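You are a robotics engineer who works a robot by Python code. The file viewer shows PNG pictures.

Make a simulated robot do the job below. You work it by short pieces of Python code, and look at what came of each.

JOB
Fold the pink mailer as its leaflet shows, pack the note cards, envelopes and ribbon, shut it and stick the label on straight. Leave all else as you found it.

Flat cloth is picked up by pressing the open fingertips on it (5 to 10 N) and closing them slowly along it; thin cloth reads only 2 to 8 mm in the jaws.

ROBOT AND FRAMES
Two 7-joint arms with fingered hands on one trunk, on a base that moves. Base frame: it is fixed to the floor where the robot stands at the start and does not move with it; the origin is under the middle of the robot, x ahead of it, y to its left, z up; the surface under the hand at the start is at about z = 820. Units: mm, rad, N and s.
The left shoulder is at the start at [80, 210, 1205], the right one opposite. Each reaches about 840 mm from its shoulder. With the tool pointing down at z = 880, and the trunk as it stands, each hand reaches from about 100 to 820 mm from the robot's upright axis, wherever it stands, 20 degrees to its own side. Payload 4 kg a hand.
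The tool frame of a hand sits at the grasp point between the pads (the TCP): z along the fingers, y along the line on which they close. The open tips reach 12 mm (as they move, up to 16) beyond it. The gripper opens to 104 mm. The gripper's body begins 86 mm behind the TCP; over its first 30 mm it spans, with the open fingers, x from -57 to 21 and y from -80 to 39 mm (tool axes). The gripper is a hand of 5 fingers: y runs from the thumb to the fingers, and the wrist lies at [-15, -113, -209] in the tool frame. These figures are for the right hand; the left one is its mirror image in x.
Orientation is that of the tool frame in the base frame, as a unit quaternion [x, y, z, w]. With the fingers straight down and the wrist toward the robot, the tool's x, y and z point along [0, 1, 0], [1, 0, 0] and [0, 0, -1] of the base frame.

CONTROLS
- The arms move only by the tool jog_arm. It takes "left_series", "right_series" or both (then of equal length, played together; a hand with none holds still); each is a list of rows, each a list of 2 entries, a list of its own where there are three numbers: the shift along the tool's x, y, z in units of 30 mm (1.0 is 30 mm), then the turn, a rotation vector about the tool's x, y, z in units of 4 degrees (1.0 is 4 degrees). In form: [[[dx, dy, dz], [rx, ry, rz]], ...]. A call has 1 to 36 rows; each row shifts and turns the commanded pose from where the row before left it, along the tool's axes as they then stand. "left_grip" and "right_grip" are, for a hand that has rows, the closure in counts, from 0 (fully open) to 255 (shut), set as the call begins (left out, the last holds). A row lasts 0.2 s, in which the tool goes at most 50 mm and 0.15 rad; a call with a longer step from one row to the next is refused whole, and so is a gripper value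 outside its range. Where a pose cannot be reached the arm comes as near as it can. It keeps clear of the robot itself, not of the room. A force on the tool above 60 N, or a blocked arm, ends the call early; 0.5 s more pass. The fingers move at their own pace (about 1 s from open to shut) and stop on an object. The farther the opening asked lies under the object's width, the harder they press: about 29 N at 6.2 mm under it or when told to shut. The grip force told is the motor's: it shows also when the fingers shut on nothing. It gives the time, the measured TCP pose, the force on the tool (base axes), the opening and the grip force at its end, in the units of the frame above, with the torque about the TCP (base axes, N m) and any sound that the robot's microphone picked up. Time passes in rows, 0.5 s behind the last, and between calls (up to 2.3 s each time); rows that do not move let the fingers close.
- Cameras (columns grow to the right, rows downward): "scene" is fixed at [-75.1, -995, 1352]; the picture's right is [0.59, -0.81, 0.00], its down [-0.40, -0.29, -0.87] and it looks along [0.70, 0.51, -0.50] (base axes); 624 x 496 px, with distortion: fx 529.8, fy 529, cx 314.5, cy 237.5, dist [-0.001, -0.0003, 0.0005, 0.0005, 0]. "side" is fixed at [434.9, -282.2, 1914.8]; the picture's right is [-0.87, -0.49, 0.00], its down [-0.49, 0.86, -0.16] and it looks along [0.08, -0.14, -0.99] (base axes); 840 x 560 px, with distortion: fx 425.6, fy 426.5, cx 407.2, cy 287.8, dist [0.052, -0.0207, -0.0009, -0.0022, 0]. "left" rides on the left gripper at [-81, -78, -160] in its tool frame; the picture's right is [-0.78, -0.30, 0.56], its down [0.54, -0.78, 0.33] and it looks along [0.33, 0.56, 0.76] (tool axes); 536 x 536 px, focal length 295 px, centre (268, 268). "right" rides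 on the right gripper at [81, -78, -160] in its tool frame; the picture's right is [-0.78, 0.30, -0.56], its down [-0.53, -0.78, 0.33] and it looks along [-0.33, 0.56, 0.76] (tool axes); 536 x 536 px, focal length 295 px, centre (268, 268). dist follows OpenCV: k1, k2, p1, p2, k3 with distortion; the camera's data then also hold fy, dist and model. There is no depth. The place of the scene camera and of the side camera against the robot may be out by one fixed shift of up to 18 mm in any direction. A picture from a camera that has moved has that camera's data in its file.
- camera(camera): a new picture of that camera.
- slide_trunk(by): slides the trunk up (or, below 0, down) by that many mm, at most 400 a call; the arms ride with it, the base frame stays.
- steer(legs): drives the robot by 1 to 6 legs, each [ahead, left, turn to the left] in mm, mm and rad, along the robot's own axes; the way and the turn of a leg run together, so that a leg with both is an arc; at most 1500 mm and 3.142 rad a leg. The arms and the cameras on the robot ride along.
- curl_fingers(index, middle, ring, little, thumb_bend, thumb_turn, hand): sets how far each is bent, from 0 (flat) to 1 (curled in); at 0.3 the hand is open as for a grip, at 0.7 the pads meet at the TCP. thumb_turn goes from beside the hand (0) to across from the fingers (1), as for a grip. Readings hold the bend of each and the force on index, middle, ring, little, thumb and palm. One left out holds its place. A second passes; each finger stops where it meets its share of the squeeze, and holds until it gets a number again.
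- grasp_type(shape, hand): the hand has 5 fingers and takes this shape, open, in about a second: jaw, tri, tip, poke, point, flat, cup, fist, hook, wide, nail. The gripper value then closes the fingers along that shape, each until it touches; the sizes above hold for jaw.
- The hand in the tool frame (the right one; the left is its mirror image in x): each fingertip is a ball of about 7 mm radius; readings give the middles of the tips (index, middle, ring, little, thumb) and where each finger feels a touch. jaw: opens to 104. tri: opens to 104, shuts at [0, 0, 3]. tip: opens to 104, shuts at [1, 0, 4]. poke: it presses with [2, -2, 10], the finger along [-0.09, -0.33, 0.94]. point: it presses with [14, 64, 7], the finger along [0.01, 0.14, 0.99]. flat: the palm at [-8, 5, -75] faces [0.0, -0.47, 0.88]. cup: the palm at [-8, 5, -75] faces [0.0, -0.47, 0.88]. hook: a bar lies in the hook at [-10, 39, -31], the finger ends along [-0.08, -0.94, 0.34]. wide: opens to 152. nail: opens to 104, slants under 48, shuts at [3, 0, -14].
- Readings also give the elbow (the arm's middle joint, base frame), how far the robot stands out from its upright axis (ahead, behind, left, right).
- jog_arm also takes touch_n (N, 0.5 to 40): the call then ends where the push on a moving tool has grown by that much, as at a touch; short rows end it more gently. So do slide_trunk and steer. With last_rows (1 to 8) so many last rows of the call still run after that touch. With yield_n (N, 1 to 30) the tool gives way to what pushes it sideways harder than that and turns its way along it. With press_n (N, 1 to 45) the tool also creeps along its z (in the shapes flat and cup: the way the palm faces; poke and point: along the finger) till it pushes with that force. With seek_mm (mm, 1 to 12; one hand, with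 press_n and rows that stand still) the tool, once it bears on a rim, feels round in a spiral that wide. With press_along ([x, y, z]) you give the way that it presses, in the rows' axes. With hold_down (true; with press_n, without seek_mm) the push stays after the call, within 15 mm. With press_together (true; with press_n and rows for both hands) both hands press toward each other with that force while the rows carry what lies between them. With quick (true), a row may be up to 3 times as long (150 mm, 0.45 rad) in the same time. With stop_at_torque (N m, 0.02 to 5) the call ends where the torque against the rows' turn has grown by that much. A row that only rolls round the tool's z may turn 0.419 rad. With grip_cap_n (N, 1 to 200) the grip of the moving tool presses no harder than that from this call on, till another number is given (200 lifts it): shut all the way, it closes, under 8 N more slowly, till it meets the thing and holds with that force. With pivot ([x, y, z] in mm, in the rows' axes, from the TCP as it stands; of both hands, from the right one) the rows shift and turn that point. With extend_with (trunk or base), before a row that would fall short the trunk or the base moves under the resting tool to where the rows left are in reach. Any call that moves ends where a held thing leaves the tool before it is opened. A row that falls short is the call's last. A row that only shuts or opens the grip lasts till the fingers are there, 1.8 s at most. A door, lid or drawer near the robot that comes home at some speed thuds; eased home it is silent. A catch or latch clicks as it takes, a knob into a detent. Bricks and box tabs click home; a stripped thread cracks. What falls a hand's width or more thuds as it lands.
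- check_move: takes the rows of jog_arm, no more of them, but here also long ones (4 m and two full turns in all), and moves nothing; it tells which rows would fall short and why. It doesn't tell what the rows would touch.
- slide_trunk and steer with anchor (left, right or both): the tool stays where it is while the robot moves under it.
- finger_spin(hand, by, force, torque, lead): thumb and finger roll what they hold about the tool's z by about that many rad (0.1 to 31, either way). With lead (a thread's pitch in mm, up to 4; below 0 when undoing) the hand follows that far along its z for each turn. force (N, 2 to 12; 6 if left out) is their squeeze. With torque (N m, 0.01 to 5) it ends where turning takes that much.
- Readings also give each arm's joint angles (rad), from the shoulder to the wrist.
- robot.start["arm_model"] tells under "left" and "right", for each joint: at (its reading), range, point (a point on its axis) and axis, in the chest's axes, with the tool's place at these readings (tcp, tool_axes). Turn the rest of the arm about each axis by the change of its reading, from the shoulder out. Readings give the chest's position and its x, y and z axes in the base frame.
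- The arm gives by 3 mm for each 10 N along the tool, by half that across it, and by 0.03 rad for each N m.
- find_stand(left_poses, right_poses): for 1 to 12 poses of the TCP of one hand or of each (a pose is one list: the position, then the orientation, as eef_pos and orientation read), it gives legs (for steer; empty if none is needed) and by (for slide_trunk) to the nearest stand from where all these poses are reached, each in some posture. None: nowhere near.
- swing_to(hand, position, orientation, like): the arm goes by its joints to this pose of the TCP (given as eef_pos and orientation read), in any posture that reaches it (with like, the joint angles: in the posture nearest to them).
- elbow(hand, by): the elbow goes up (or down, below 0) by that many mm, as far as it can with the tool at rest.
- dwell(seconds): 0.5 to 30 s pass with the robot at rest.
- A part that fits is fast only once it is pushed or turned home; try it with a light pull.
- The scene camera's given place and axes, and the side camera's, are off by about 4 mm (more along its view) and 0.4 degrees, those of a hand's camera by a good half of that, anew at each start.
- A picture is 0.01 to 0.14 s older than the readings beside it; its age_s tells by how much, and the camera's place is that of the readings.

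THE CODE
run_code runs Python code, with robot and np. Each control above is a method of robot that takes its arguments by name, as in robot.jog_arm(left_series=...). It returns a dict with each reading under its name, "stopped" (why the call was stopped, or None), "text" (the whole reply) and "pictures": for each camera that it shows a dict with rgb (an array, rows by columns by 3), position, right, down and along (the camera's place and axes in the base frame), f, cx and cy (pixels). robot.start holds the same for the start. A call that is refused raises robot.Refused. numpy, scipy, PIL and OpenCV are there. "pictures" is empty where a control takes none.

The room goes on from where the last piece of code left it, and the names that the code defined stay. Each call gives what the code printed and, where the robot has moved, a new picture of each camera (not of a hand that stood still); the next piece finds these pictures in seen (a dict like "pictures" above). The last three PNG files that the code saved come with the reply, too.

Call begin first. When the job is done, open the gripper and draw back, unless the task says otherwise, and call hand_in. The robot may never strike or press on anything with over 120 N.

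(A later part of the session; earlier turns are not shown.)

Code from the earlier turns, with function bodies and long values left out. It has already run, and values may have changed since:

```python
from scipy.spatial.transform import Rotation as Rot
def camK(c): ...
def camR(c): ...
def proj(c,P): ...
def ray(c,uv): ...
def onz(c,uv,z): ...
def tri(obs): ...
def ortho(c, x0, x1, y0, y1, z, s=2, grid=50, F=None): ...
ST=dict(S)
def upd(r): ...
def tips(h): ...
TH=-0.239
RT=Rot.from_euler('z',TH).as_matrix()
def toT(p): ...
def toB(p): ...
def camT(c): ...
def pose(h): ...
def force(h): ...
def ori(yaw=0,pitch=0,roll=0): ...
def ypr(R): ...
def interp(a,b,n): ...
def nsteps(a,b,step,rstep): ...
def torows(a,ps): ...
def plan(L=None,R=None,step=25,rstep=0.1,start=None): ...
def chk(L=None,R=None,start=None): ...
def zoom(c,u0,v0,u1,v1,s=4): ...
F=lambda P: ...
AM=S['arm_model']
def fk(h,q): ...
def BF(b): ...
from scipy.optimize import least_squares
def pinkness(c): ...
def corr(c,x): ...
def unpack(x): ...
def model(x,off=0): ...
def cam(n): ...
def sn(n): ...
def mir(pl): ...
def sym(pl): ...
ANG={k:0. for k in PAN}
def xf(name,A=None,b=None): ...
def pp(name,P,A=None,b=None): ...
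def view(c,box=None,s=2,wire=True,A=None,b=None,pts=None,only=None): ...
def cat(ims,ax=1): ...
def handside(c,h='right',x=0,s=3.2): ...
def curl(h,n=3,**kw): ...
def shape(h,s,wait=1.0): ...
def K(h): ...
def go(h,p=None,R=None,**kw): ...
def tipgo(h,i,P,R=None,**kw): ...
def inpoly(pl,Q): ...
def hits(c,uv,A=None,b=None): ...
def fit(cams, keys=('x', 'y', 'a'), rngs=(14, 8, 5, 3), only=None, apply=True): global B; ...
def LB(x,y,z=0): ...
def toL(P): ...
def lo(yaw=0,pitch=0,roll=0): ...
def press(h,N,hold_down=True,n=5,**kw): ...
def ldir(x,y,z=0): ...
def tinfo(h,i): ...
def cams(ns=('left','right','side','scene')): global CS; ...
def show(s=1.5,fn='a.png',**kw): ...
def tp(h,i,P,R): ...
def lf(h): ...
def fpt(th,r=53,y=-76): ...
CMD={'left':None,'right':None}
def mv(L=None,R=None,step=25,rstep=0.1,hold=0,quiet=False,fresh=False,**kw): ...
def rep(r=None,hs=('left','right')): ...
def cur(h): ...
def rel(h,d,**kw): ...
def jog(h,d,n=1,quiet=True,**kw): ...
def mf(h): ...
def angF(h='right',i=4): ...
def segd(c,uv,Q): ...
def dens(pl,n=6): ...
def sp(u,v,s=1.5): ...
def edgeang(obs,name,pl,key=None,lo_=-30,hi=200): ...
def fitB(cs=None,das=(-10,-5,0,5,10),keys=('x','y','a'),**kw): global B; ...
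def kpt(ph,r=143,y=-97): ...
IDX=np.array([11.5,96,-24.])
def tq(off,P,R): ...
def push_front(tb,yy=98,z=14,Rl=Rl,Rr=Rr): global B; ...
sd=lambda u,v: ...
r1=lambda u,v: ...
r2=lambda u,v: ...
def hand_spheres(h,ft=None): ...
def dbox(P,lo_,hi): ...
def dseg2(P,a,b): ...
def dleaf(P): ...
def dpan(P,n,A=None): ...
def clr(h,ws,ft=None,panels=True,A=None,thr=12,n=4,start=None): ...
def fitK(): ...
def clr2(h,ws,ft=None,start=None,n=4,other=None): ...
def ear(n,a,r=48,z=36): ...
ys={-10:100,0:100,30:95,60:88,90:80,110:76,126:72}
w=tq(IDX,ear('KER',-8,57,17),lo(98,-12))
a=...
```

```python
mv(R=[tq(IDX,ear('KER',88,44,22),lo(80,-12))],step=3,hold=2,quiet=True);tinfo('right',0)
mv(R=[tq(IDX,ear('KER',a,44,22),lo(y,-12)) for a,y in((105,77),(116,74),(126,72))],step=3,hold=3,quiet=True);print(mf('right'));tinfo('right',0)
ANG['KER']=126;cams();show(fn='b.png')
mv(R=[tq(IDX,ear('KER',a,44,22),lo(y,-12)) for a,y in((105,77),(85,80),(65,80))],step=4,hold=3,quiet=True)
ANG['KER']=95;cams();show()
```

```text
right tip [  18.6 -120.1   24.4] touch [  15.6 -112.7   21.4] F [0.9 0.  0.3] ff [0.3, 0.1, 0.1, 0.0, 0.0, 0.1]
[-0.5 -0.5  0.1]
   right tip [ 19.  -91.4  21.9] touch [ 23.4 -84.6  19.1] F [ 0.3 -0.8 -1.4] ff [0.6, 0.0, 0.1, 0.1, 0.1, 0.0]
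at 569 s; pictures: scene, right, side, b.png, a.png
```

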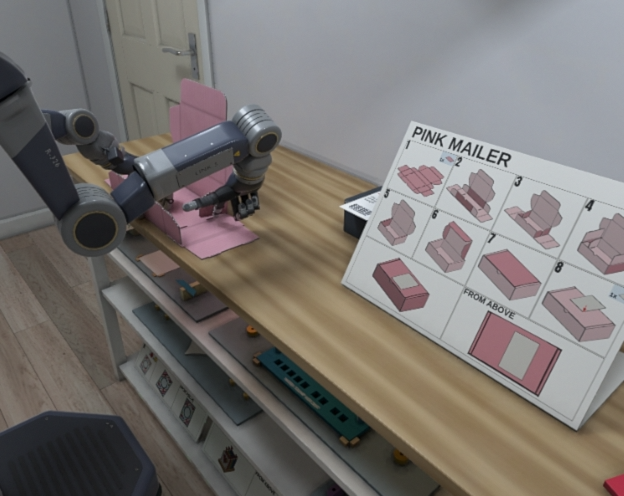

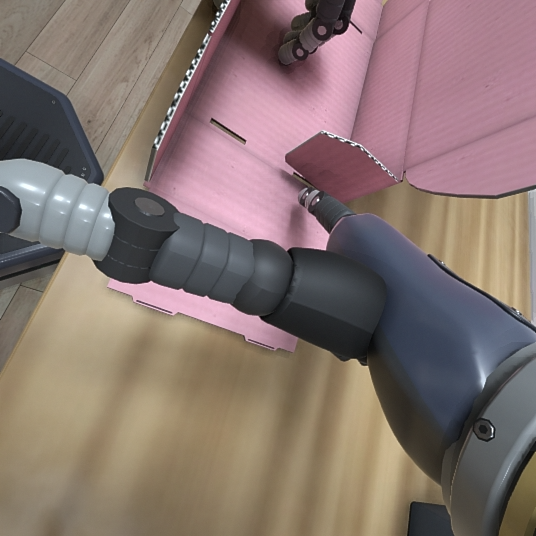

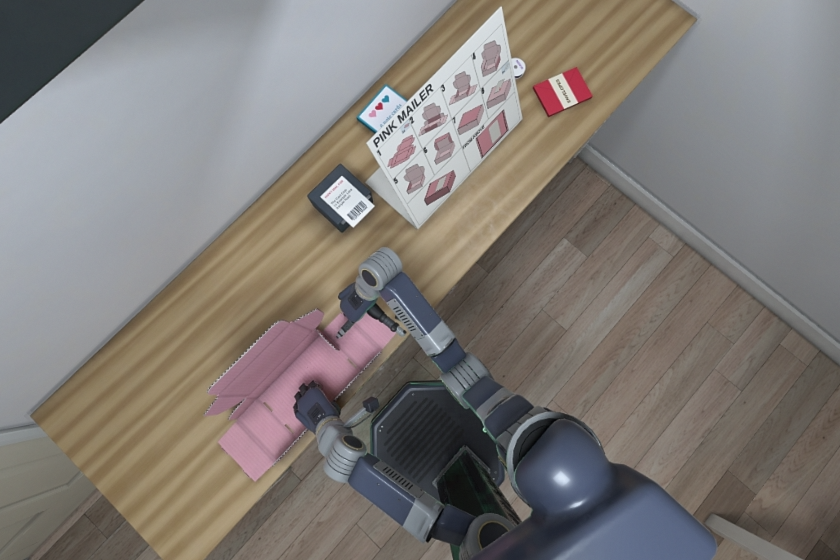

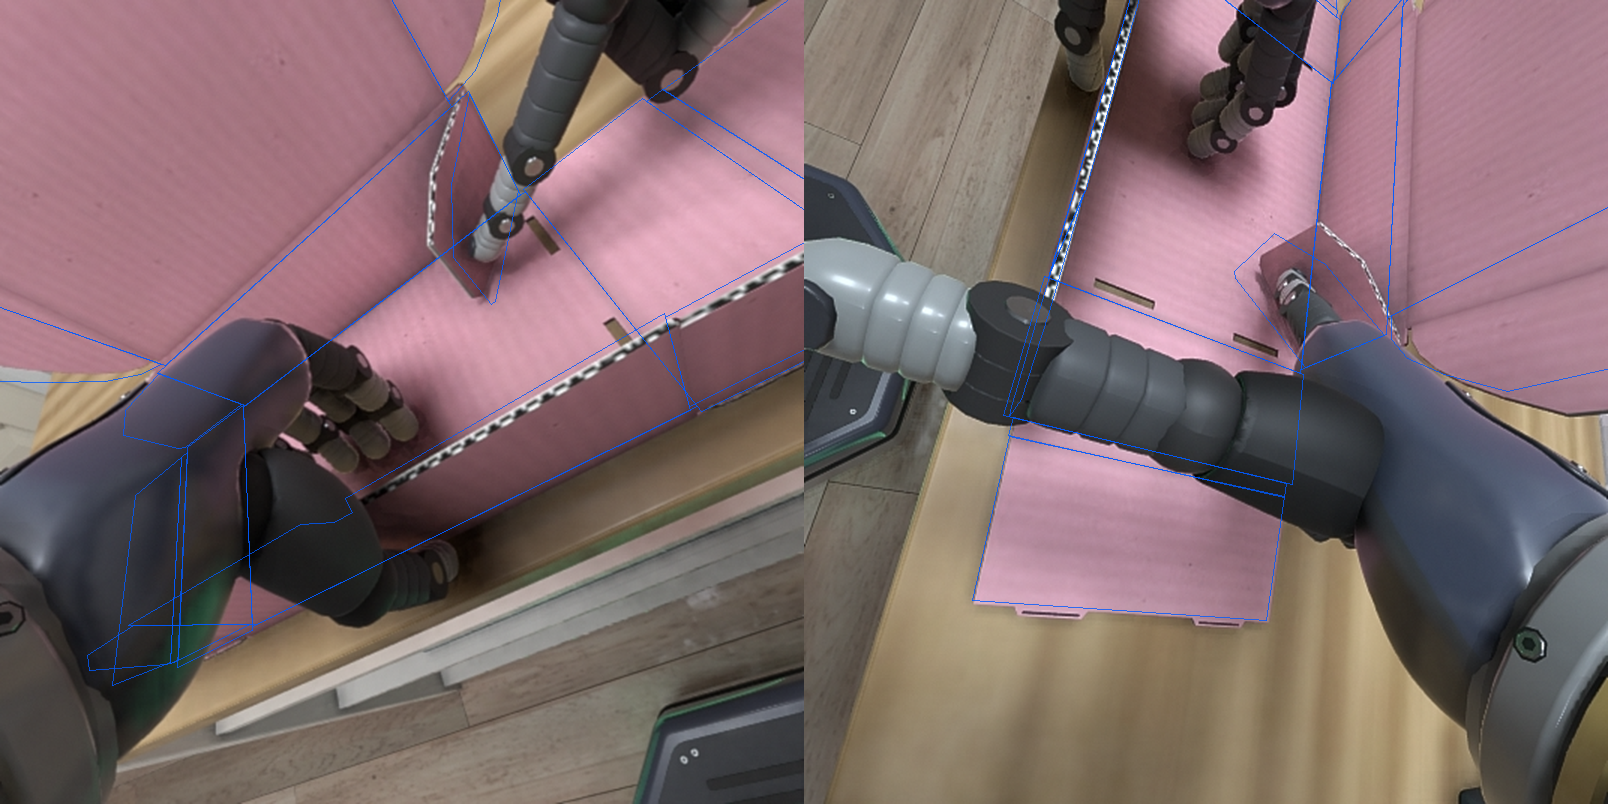

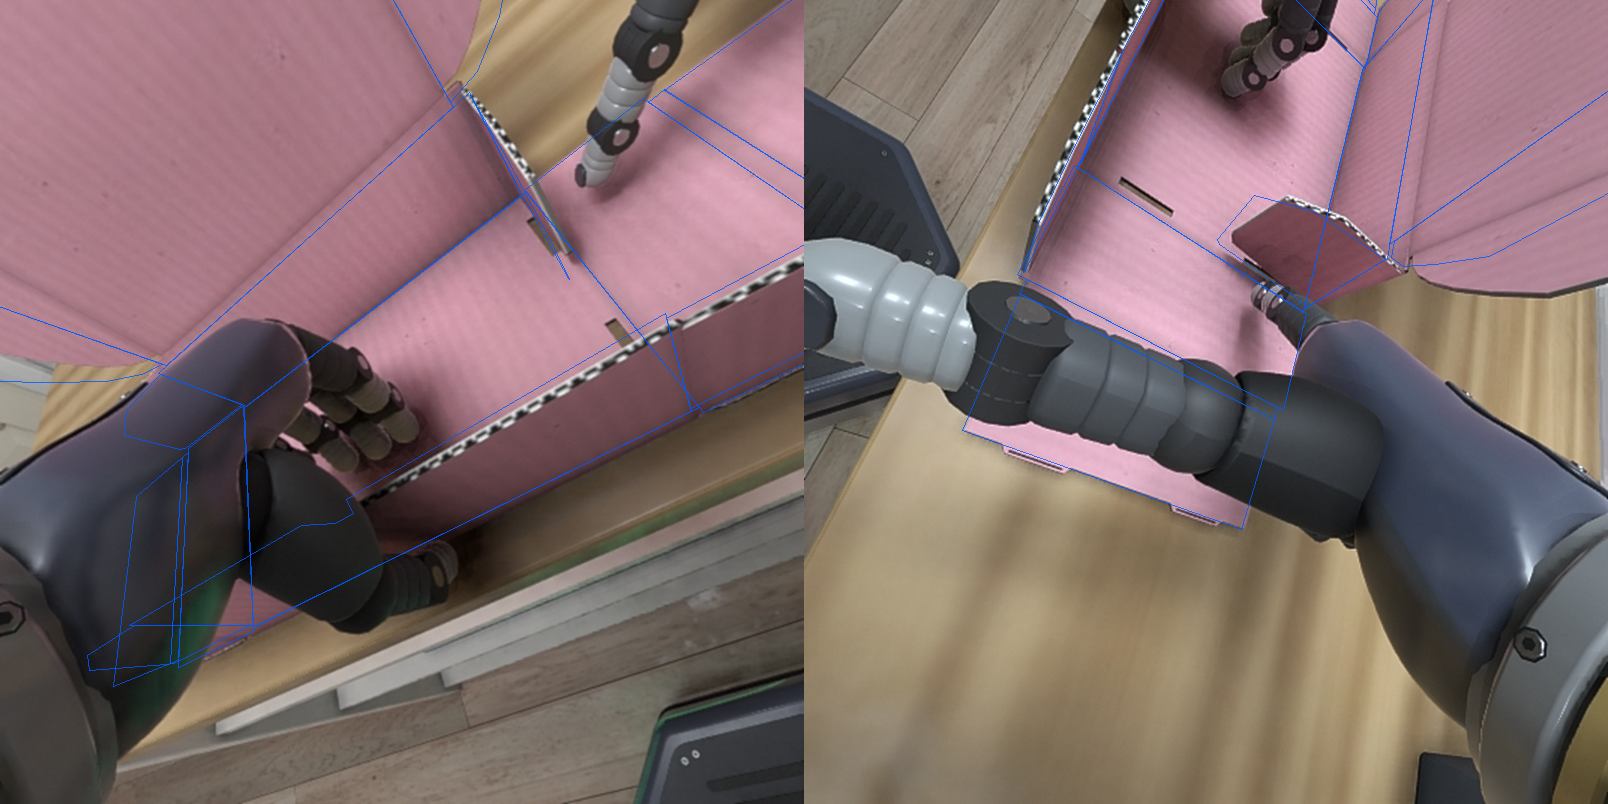

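```python
ANG.update(K=86,lid=0,KER=92)
def fitK2(): fit(cams(),keys=('K','lid'),only=['K','lid','T','WL','KEL'],rngs=(14,8,5,3))
fitK2()
edgeang([sp(570,250),sp(1232,238)],'KER',[(118,-177.5),(78.5,-177.5)],lo_=60,hi=130)
upd(robot.dwell(seconds=25));fitK2();show()
```

```text
fit {'K': 84.2, 'lid': -0.8} med 0.59 {'K': 3, 'WL': 49, 'KEL': 14, 'lid': 4, 'T': 81}
KER [(90.5, 0.0), (87.5, 0.2)]
fit {'K': 84.2, 'lid': -0.9} med 0.55 {'K': 2, 'WL': 58, 'KEL': 13, 'lid': 4, 'T': 80}
at 594 s; pictures: scene, side, a.png
```

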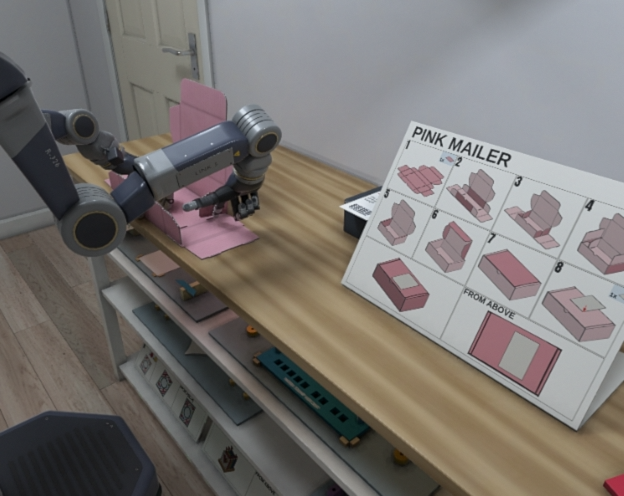

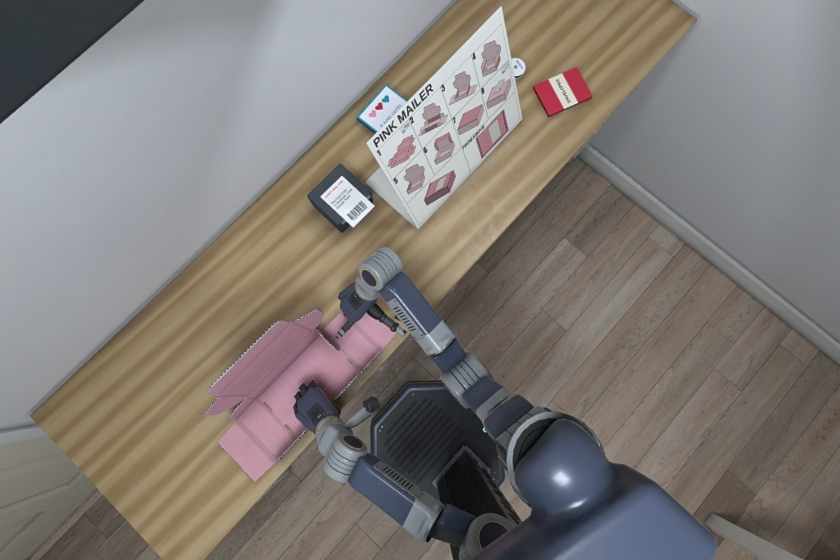

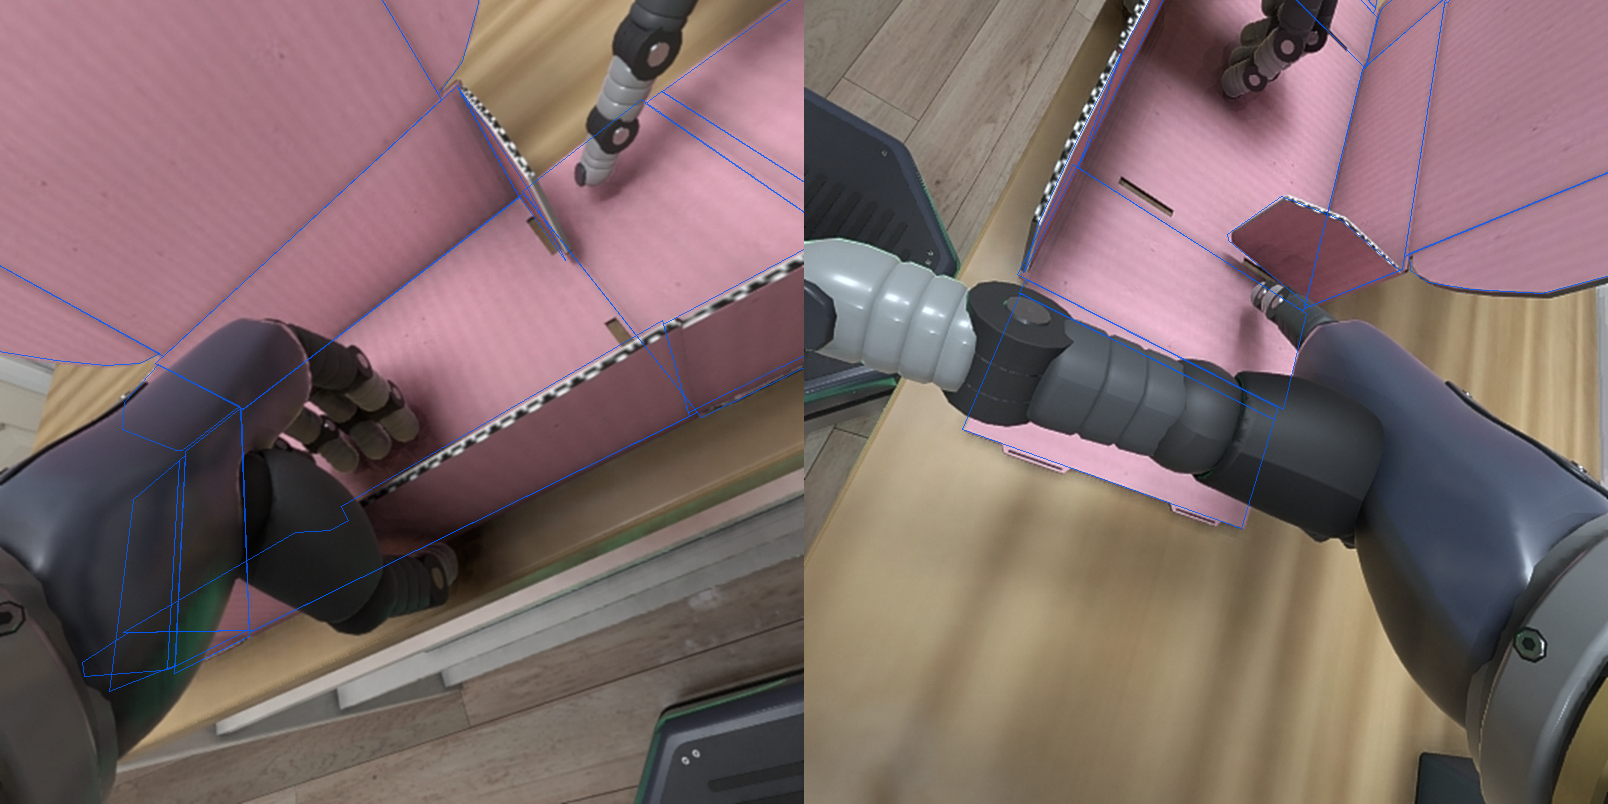

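```python
ANG['KER']=89
def earpath(h,n,ys,r=48,z=24,pitch=-12):
    off=IDX*([1,1,1] if h=='right' else [-1,1,1])
    return [tq(off,ear(n,a,r,z),lo(y,pitch)) for a,y in ys]
ys=[(-15,55),(0,55),(30,60),(60,70),(90,85),(112,95),(133,100)]
W=earpath('right','FER',ys)
for (a,y),w in zip(ys,W): print(a);clr('right',w,A={'FER':max(a,0)});clr2('right',w)
pre=[(cur('right')[0]+ldir(0,-50,60),None),(W[0][0]+[0,-10,70],W[0][1])]
clr('right',pre+W[:1],start=pose('right'));clr2('right',pre+W[:1],start=pose('right'))
chk(R=pre+W)
```

```text
-15
  clr right {}
  hands (94.5, 'palm', 'cam', 0)
0
  clr right {'FER': (0.2, 'f0', 0)}
  hands (99.5, 'palm', 'cam', 0)
30
  clr right {'FER': (-0.0, 'f0', 0)}
  hands (108.7, 'palm', 'cam', 0)
60
  clr right {'FER': (-0.2, 'f0', 0)}
  hands (108.9, 'cam', 'cam', 0)
90
  clr right {'FER': (-0.4, 'f0', 0)}
  hands (90.1, 'f0', 'f0', 0)
112
  clr right {'FER': (-0.5, 'f0', 0)}
  hands (71.8, 'f0', 'f0', 0)
133
  clr right {'FER': (-0.5, 'f0', 0)}
  hands (57.0, 'f0', 'f0', 0)
Traceback (most recent call last):
  File "code55", line 10, in <module>
    clr('right',pre+W[:1],start=pose('right'));clr2('right',pre+W[:1],start=pose('right'))
    ~~~^^^^^^^^^^^^^^^^^^^^^^^^^^^^^^^^^^^^^^^
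  File "code46", line 27, in clr
    ps+=[(i,q) for q in(interp(a,w,n) if a is not None else [w])];a=w
                        ~~~~~~^^^^^^^
  File "code5", line 19, in interp
    rv=Rot.from_matrix(a[1].T@b[1]).as_rotvec()
                       ~~~~~~^~~~~
ValueError: matmul: Input operand 1 does not have enough dimensions (has 0, gufunc core with signature (n?,k),(k,m?)->(n?,m?) requires 1)
at 594 s; pictures: none, as the robot has not moved
```

```python
pre=[(cur('right')[0]+ldir(0,-50,60),cur('right')[1]),(W[0][0]+[0,-10,70],W[0][1])]
clr('right',pre+W[:1],start=pose('right'));clr2('right',pre+W[:1],start=pose('right'))
chk(R=pre+W)
mv(R=pre+W[:1],step=12,quiet=True)
for (a,y),w in list(zip(ys,W))[1:]:
    r=mv(R=w,step=3.5,hold=2,quiet=True);print(a,mf('right'));tinfo('right',0)
    if np.linalg.norm(mf('right'))>4: break
ANG['FER']=a;cams();show(fn='b.png')
mv(R=earpath('right','FER',[(110,95),(85,85),(65,85)]),step=4,hold=3,quiet=True)
ANG['FER']=92;cams();show()
```

```text
clr right {}
  hands (66.5, 'f0', 'cam', 1)
every row is in reach
right fingertips at the last pose, as now bent (base frame): [[556.0, -184.0, 845.0], [572.0, -280.0, 898.0], [586.0, -282.0, 905.0], [597.0, -281.0, 909.0], [453.0, -303.0, 939.0]]
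0 [-0.1  0.2  0.1]
   right tip [ -83.4 -161.2   28.1] touch [ -83.2 -153.1   25.6] F [0.4 0.4 0.7] ff [0.0, 0.0, 0.0, 0.0, 0.0, 0.0]
30 [-0.6 -0.4 -0.4]
   right tip [ -62.  -160.7   23.7] touch [ -55.6 -154.9   21. ] F [-0.8 -0.3  0.6] ff [0.6, 0.0, 0.1, 0.1, 0.0, 0.1]
60 [-0.3 -0.7  0.2]
   right tip [ -41.2 -135.7   32.7] touch [ -33.7 -129.8   33.3] F [-0.3 -0.9  0.6] ff [0.7, 0.1, 0.0, 0.1, 0.0, 0.0]
90 [ 0.1 -0.6 -0. ]
   right tip [ -21.7 -122.    27. ] touch [ -24.7 -114.6   25.4] F [-0.7 -0.5  0.3] ff [0.6, 0.0, 0.0, 0.1, 0.0, 0.0]
112 [ 0.2 -1.   0.1]
   right tip [-21.6 -92.2  35.7] touch [-27.  -85.1  35.1] F [ 0.2 -0.5 -0.1] ff [0.9, 0.0, 0.1, 0.0, 0.0, 0.1]
133 [ 0.4 -1.   0.1]
   right tip [-24.4 -82.4  30.6] touch [-30.7 -76.6  26.1] F [-0.5 -0.2 -1.2] ff [0.6, 0.1, 0.0, 0.1, 0.1, 0.1]
at 623 s; pictures: scene, right, side, b.png, a.png
```

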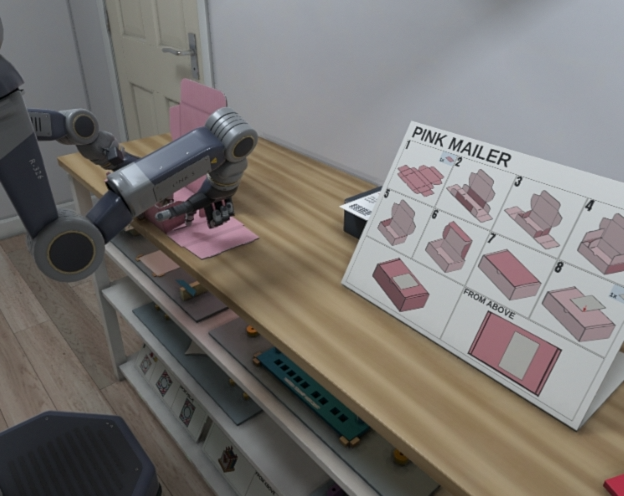

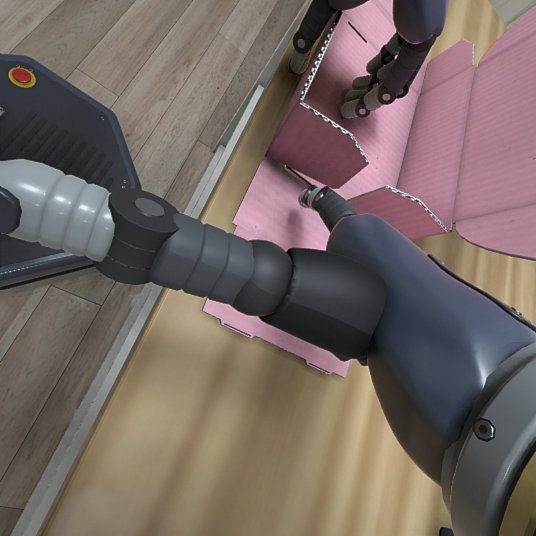

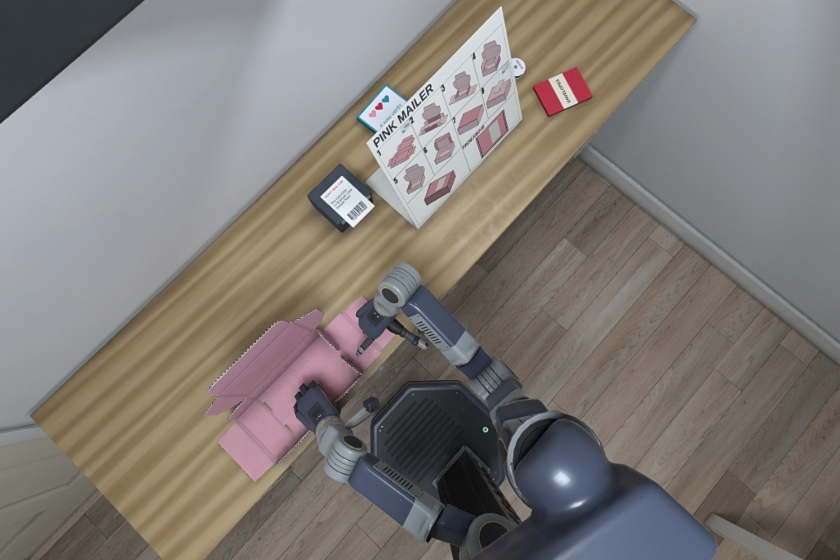

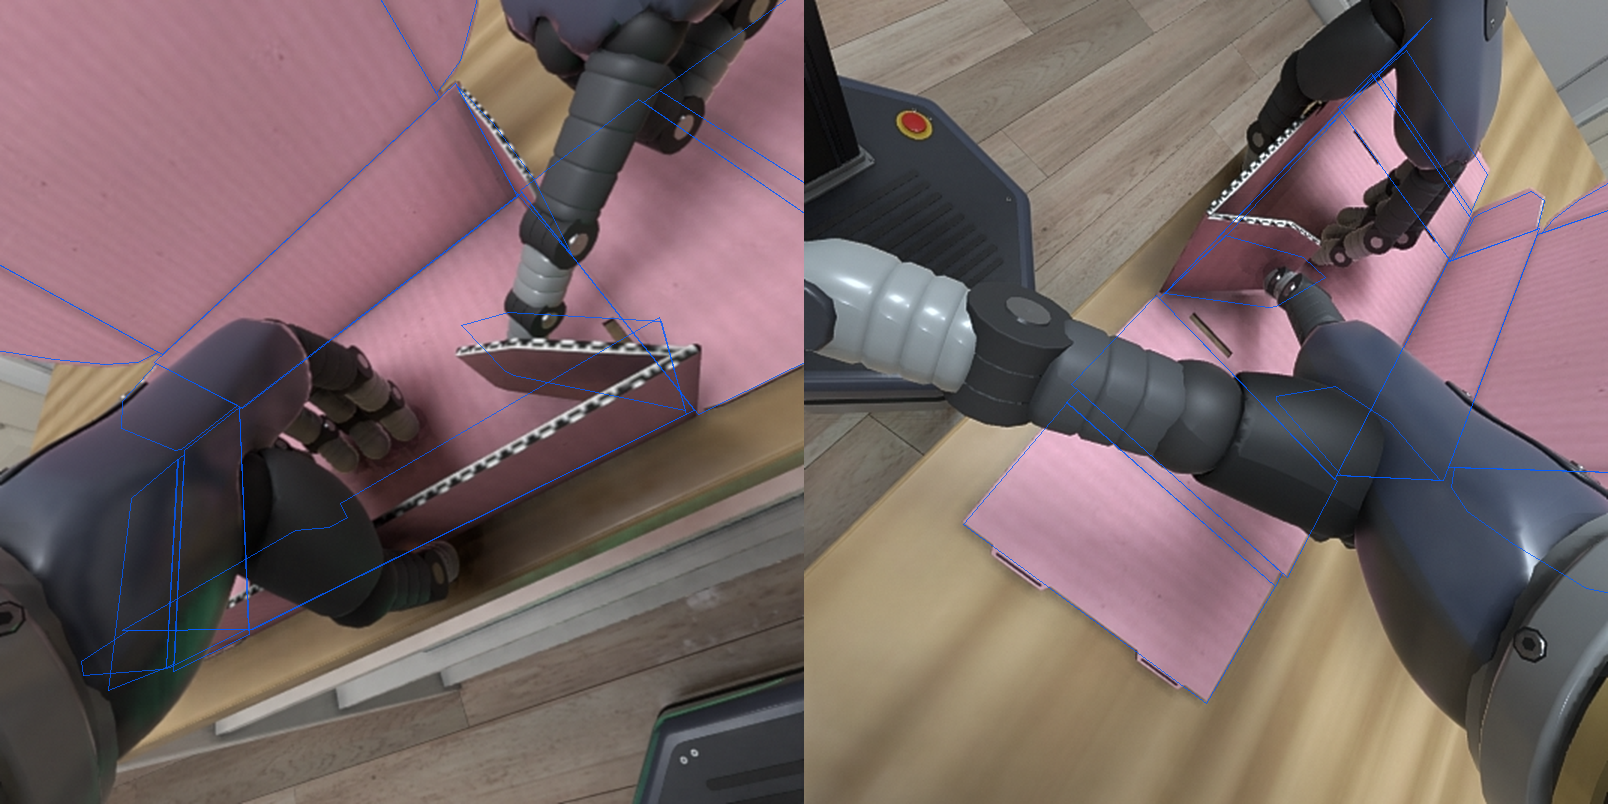

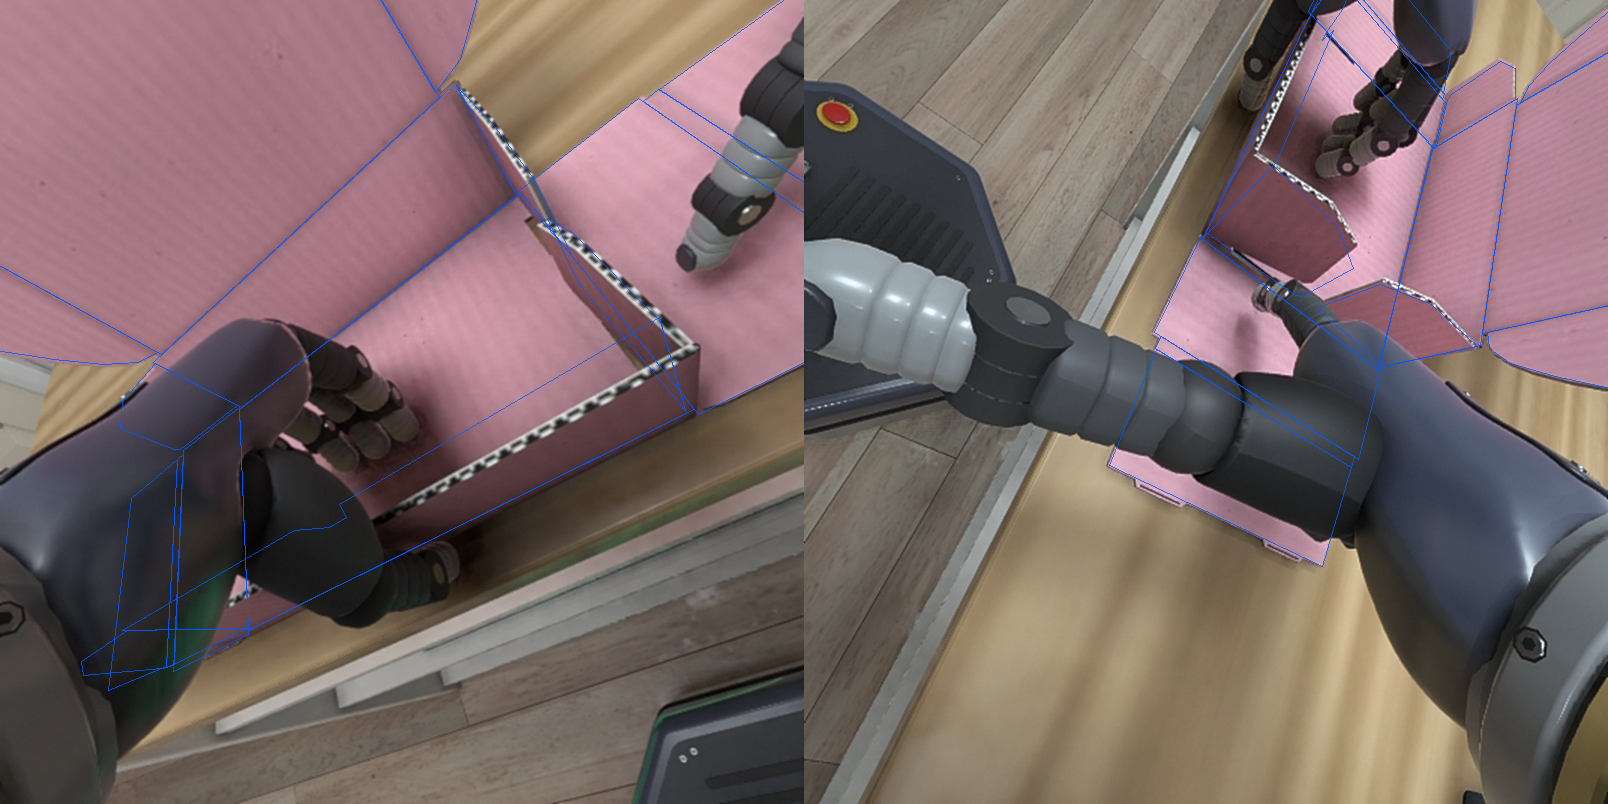

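```python
edgeang([sp(697,348),sp(500,452),sp(1257,152)],'F',[(-136,-110),(-136,110)],lo_=60,hi=130)
ANG['F']=80
edgeang([sp(541,224),sp(1357,242)],'FER',[(-118,-177.5),(-78.5,-177.5)],lo_=60,hi=130)
rel('right',ldir(0,-60,70),quiet=True)
CMD['left']=None
go('left',pose('left')[0]+[0,0,8],step=3,quiet=True,left_grip=110,hold=2)
rel('left',ldir(-3,0,100),step=10,quiet=True)
w=[(LB(-40,200,130),lo(-40,0)),(LB(0,300,120),lo(-70,-5))];clr('left',w,start=pose('left'))
mv(L=w);print(toT(ST['left_elbow']),ST['left_joint angles'])
upd(robot.grasp_type(shape='jaw',hand='right'))
curl('left',index=0.0,middle=1,ring=1,little=1,thumb_bend=0,thumb_turn=0,n=5);print(ST['left_fingertips'])
go('right',LB(-56,8,110),lo(0,1),quiet=True,right_grip=120,hold=2);print(toL(tips('right')))
cams();fit(list(CS.values()),only=['SR','IR','SL','IL']);show()
```

```text
F [(80.0, 6.2), (81.0, 0.1), (81.5, 2.3)]
FER [(95.0, 0.6), (97.0, 0.1)]
  clr left {}
  (cmd reset left [0.7 1.  9.2] )
  left p [ 48.4 161.  124.2] ypr [-25.9   0.2   0.2] F [-0.6  0.2 -0.1] w 59.4 ff [0.1, 0.1, 0.0, 0.0, 0.0, 0.0]
   ['left hand out of reach, approached as far as the arm can: row 6 (row 6: joint 1 at its end (1 is at the shoulder); short by 5.0 mm and 0.017 rad)']
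[-257.1   95.9  157.7] [1.857, -0.394, -1.583, 2.178, 0.065, -1.707, -0.796]
[[-12.3, 95.8, -24.5], [10.0, -12.9, -51.3], [24.4, -19.2, -52.4], [32.9, -20.0, -44.3], [-68.4, -73.8, -27.6]]
[[-25.4   10.07 109.64]
 [-25.57  -7.44 108.98]
 [-24.6  -25.02 112.44]
 [-22.31 -38.45 126.2 ]
 [-94.11   2.7  108.95]]
fit {'x': 92.9, 'y': 36.8, 'a': -0.0} med 0.63 {'IL': 65, 'SR': 48, 'IR': 110, 'SL': 2}
at 643 s; pictures: scene, right, left, side, a.png
```

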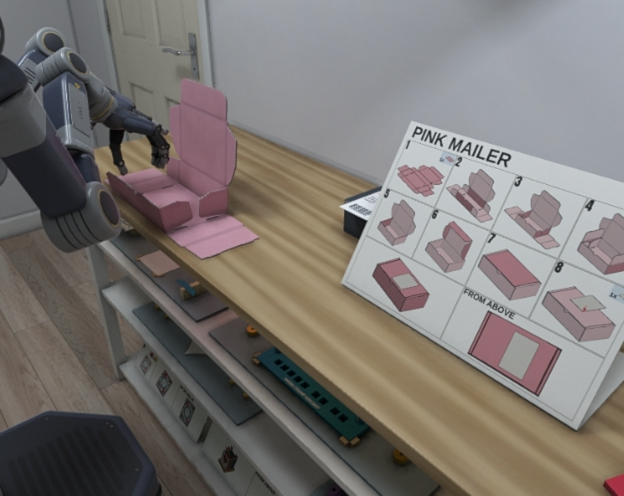

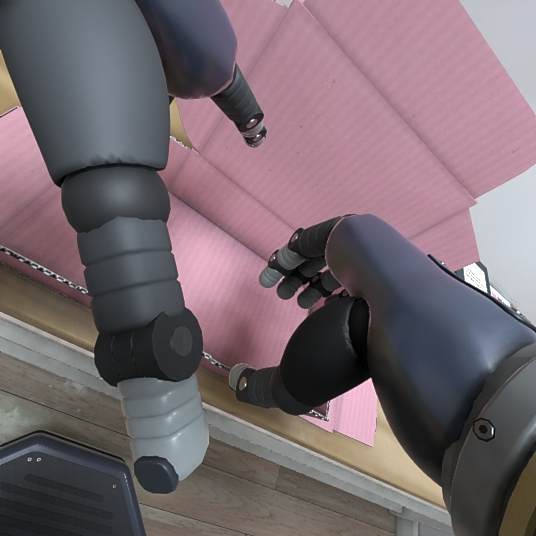

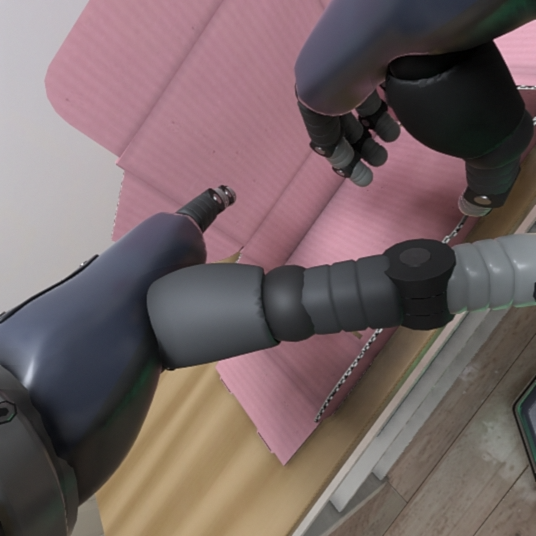

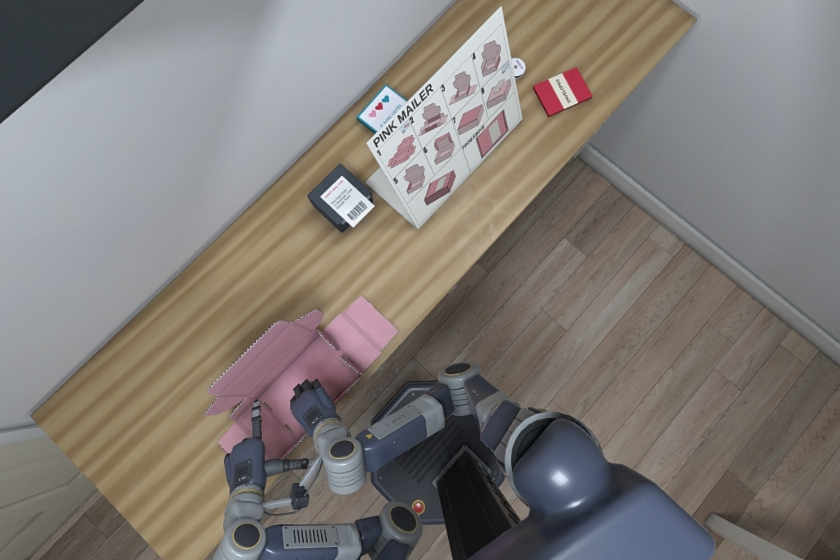

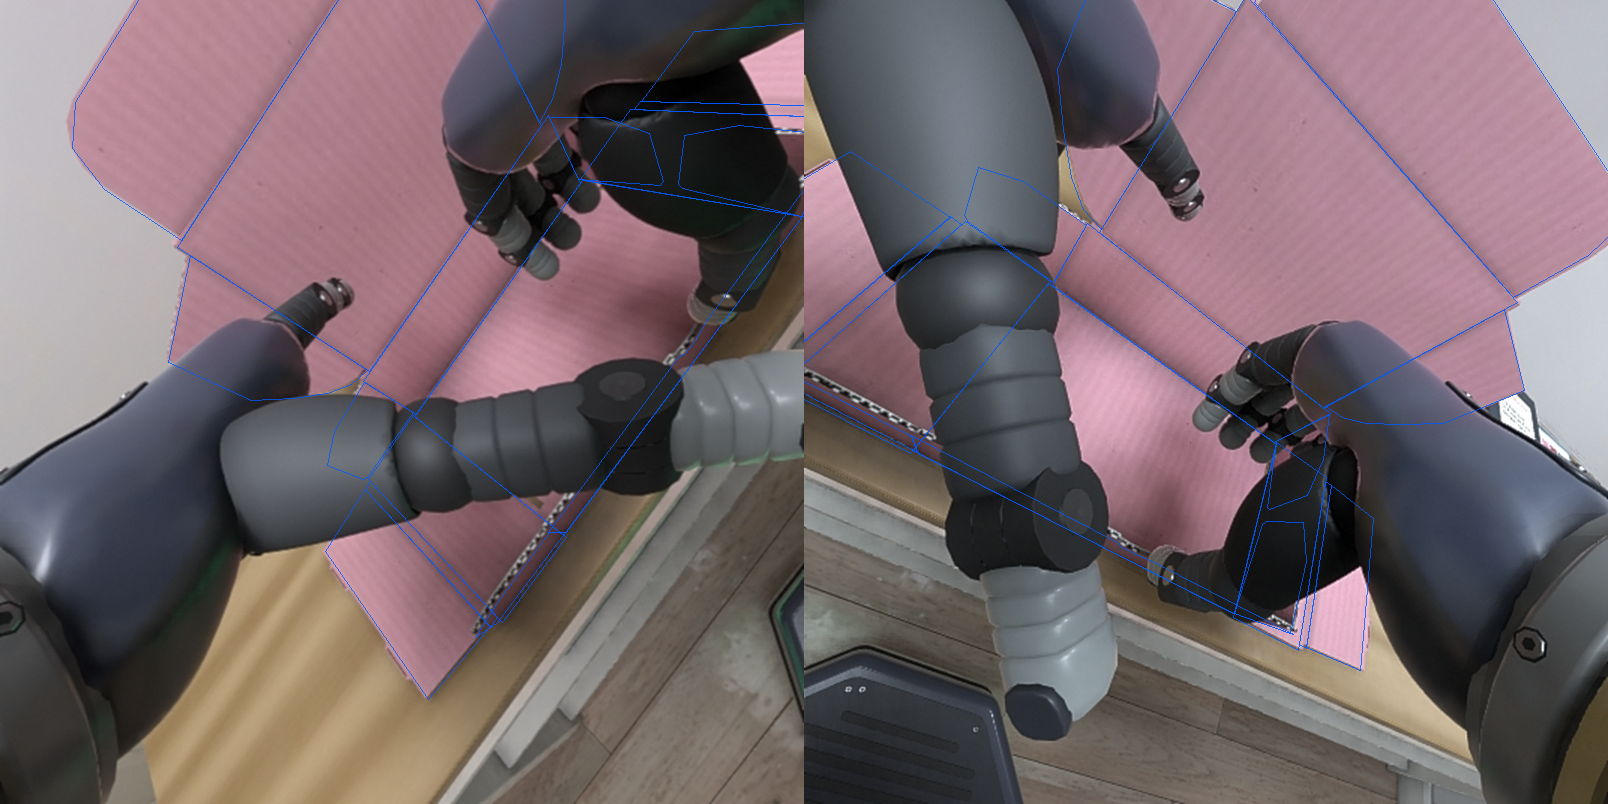

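```python
class Short(Exception): pass
_mv=mv
def mv(*a,soft=False,**kw):
    r=_mv(*a,**kw)
    if not soft and ('out of reach' in r['text'] or 'short by' in r['text']): raise Short('fell short')
    return r
go('right',[40,-200,150],ori(10,0),quiet=True)
go('left',[0,170,260],ori(-20,10))
print(toT(ST['left_elbow']),ST['left_joint angles'])
r=upd(robot.elbow(hand='left',by=-200));rep(r);print(toT(ST['left_elbow']),ST['left_joint angles'])
```

```text
left p [ 48.7 160.4 128.6] ypr [-25.7   0.5   0. ] F [ 0.2 -1.1 -0.6] w 166.3 ff [0.1, 0.1, 0.0, 0.1, 0.0, 0.0]
   ['left hand out of reach, approached as far as the arm can: row 1 (row 1: joint 1 at its end (1 is at the shoulder); short by 19.0 mm and 0.017 rad)']
Traceback (most recent call last):
  File "code58", line 9, in <module>
    go('left',[0,170,260],ori(-20,10))
    ~~^^^^^^^^^^^^^^^^^^^^^^^^^^^^^^^^
  File "code12", line 12, in go
    def go(h,p=None,R=None,**kw): return mv(**{K(h):(p,R)},**kw)
                                         ~~^^^^^^^^^^^^^^^^^^^^^
  File "code58", line 6, in mv
    if not soft and ('out of reach' in r['text'] or 'short by' in r['text']): raise Short('fell short')
                                                                              ^^^^^^^^^^^^^^^^^^^^^^^^^
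Short: fell short
at 646 s; pictures: scene, right, left, side
```

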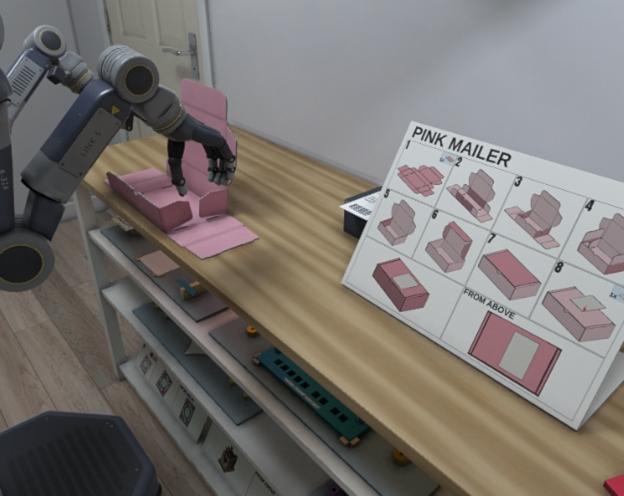

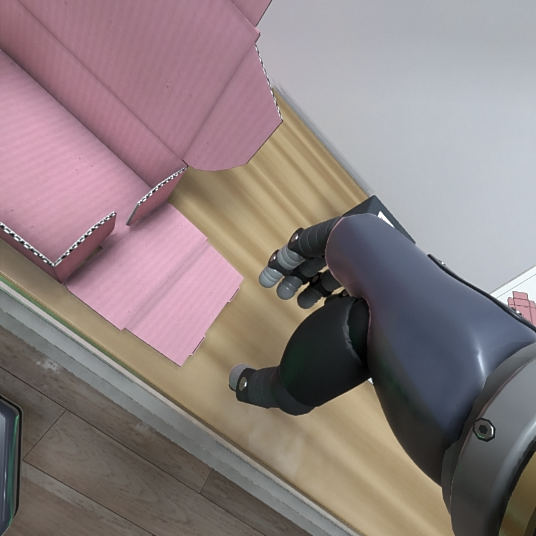

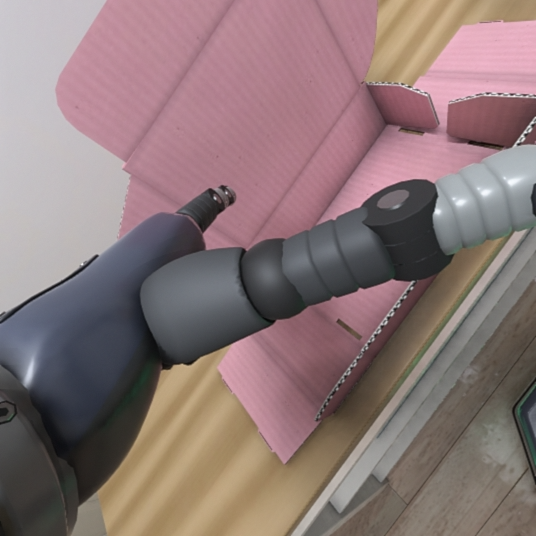

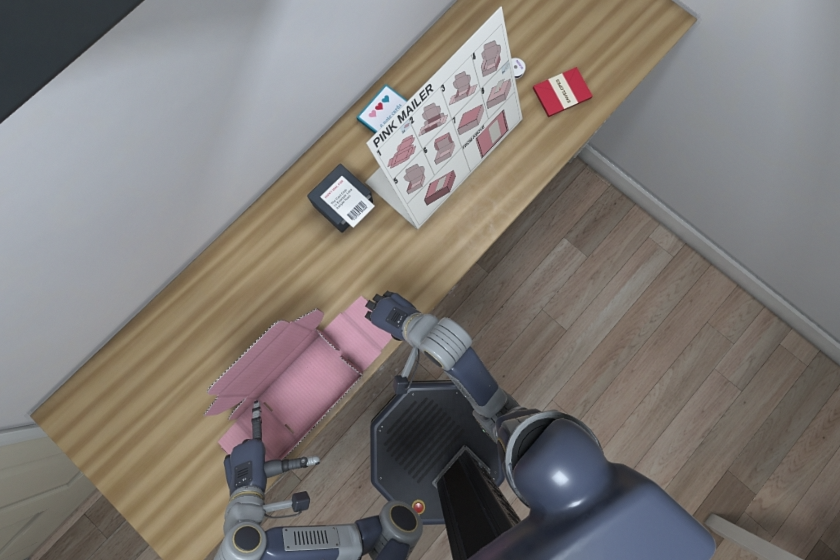

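```python
def ik(h,p,R,q0,w=0.02):
    lo_,hi=np.array(AM[h]['range']).T;q0=np.clip(q0,lo_+.02,hi-.02)
    def f(q):
        a,b,_=fk(h,q);return np.r_[(a-p)/10,Rot.from_matrix(R.T@b).as_rotvec()*30,(q-q0)*w]
    s=least_squares(f,q0,bounds=(lo_,hi));return s.x,np.linalg.norm(s.fun[:6])
def swing(h,p,R,like=None):
    kw={} if like is None else {'like':[float(x) for x in like]}
    r=upd(robot.swing_to(hand=h,position=toB(p).tolist(),orientation=Rot.from_matrix(RT@R).as_quat().tolist(),**kw));CMD[h]=None;rep(r,(h,));print('  elbow',toT(ST[h+'_elbow']),ST[h+'_joint angles']);return r
def steer(*legs,**kw):
    r=upd(robot.steer(legs=[list(map(float,l)) for l in legs],**kw));CMD['left']=CMD['right']=None;rep(r);print('  chest',toT(ST['chest position']),np.degrees(ST['robot x, y, heading'][2]-TH).round(1));return r
def trunk(by,**kw):
    r=upd(robot.slide_trunk(by=by,**kw));CMD['left']=CMD['right']=None;rep(r);print('  chest',toT(ST['chest position']));return r
steer([-170,0,0])
pt,Rt=np.array([-90,300,170.]),ori(-40,0)
q,e=ik('left',pt,Rt,np.array([0.3,0.4,-0.7,1.6,0.8,-1.4,-0.9]));print(q,e,fk('left',q)[2][3])
q0=np.array(ST['left_joint angles'])
for k in np.linspace(0,1,9):
    a,b,pts=fk('left',q0+(q-q0)*k);print(a.round(0),pts[3].round(0));clr('left',(a,b),thr=30)
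```

```text
left p [-122.6  161.7  128.8] ypr [-25.7   0.5   0. ] F [ 0.2  0.8 -0.1] w 166.8 ff [0.0, 0.0, 0.0, 0.0, 0.0, 0.0]
  right p [-130.2 -202.1  151. ] ypr [10.9  0.2 -0.2] F [ 0.4 -0.1 -0.5] w 54.9 ff [0.0, 0.0, 0.1, 0.0, 0.1, 0.1]
  chest [-517.1    -0.39  436.3 ] -0.4
[ 0.85  0.49 -0.35  1.85  0.82 -1.91 -0.77] 1.3505444361728617e-05 [-361.81  308.41  162.98]
[-124.  162.  129.] [-425.   93.  160.]
  clr left {}
[-149.  174.   97.] [-444.  120.  150.]
  clr left {}
[-167.  194.   75.] [-456.  151.  142.]
  clr left {}
[-176.  219.   65.] [-459.  183.  138.]
  clr left {}
[-175.  245.   65.] [-454.  216.  136.]
  clr left {}
[-164.  269.   77.] [-441.  246.  138.]
  clr left {}
[-144.  288.   98.] [-421.  273.  143.]
  clr left {}
[-118.  299.  130.] [-394.  294.  151.]
  clr left {}
[-90. 300. 170.] [-362.  308.  163.]
  clr left {}
at 648 s; pictures: scene, right, left, side
```

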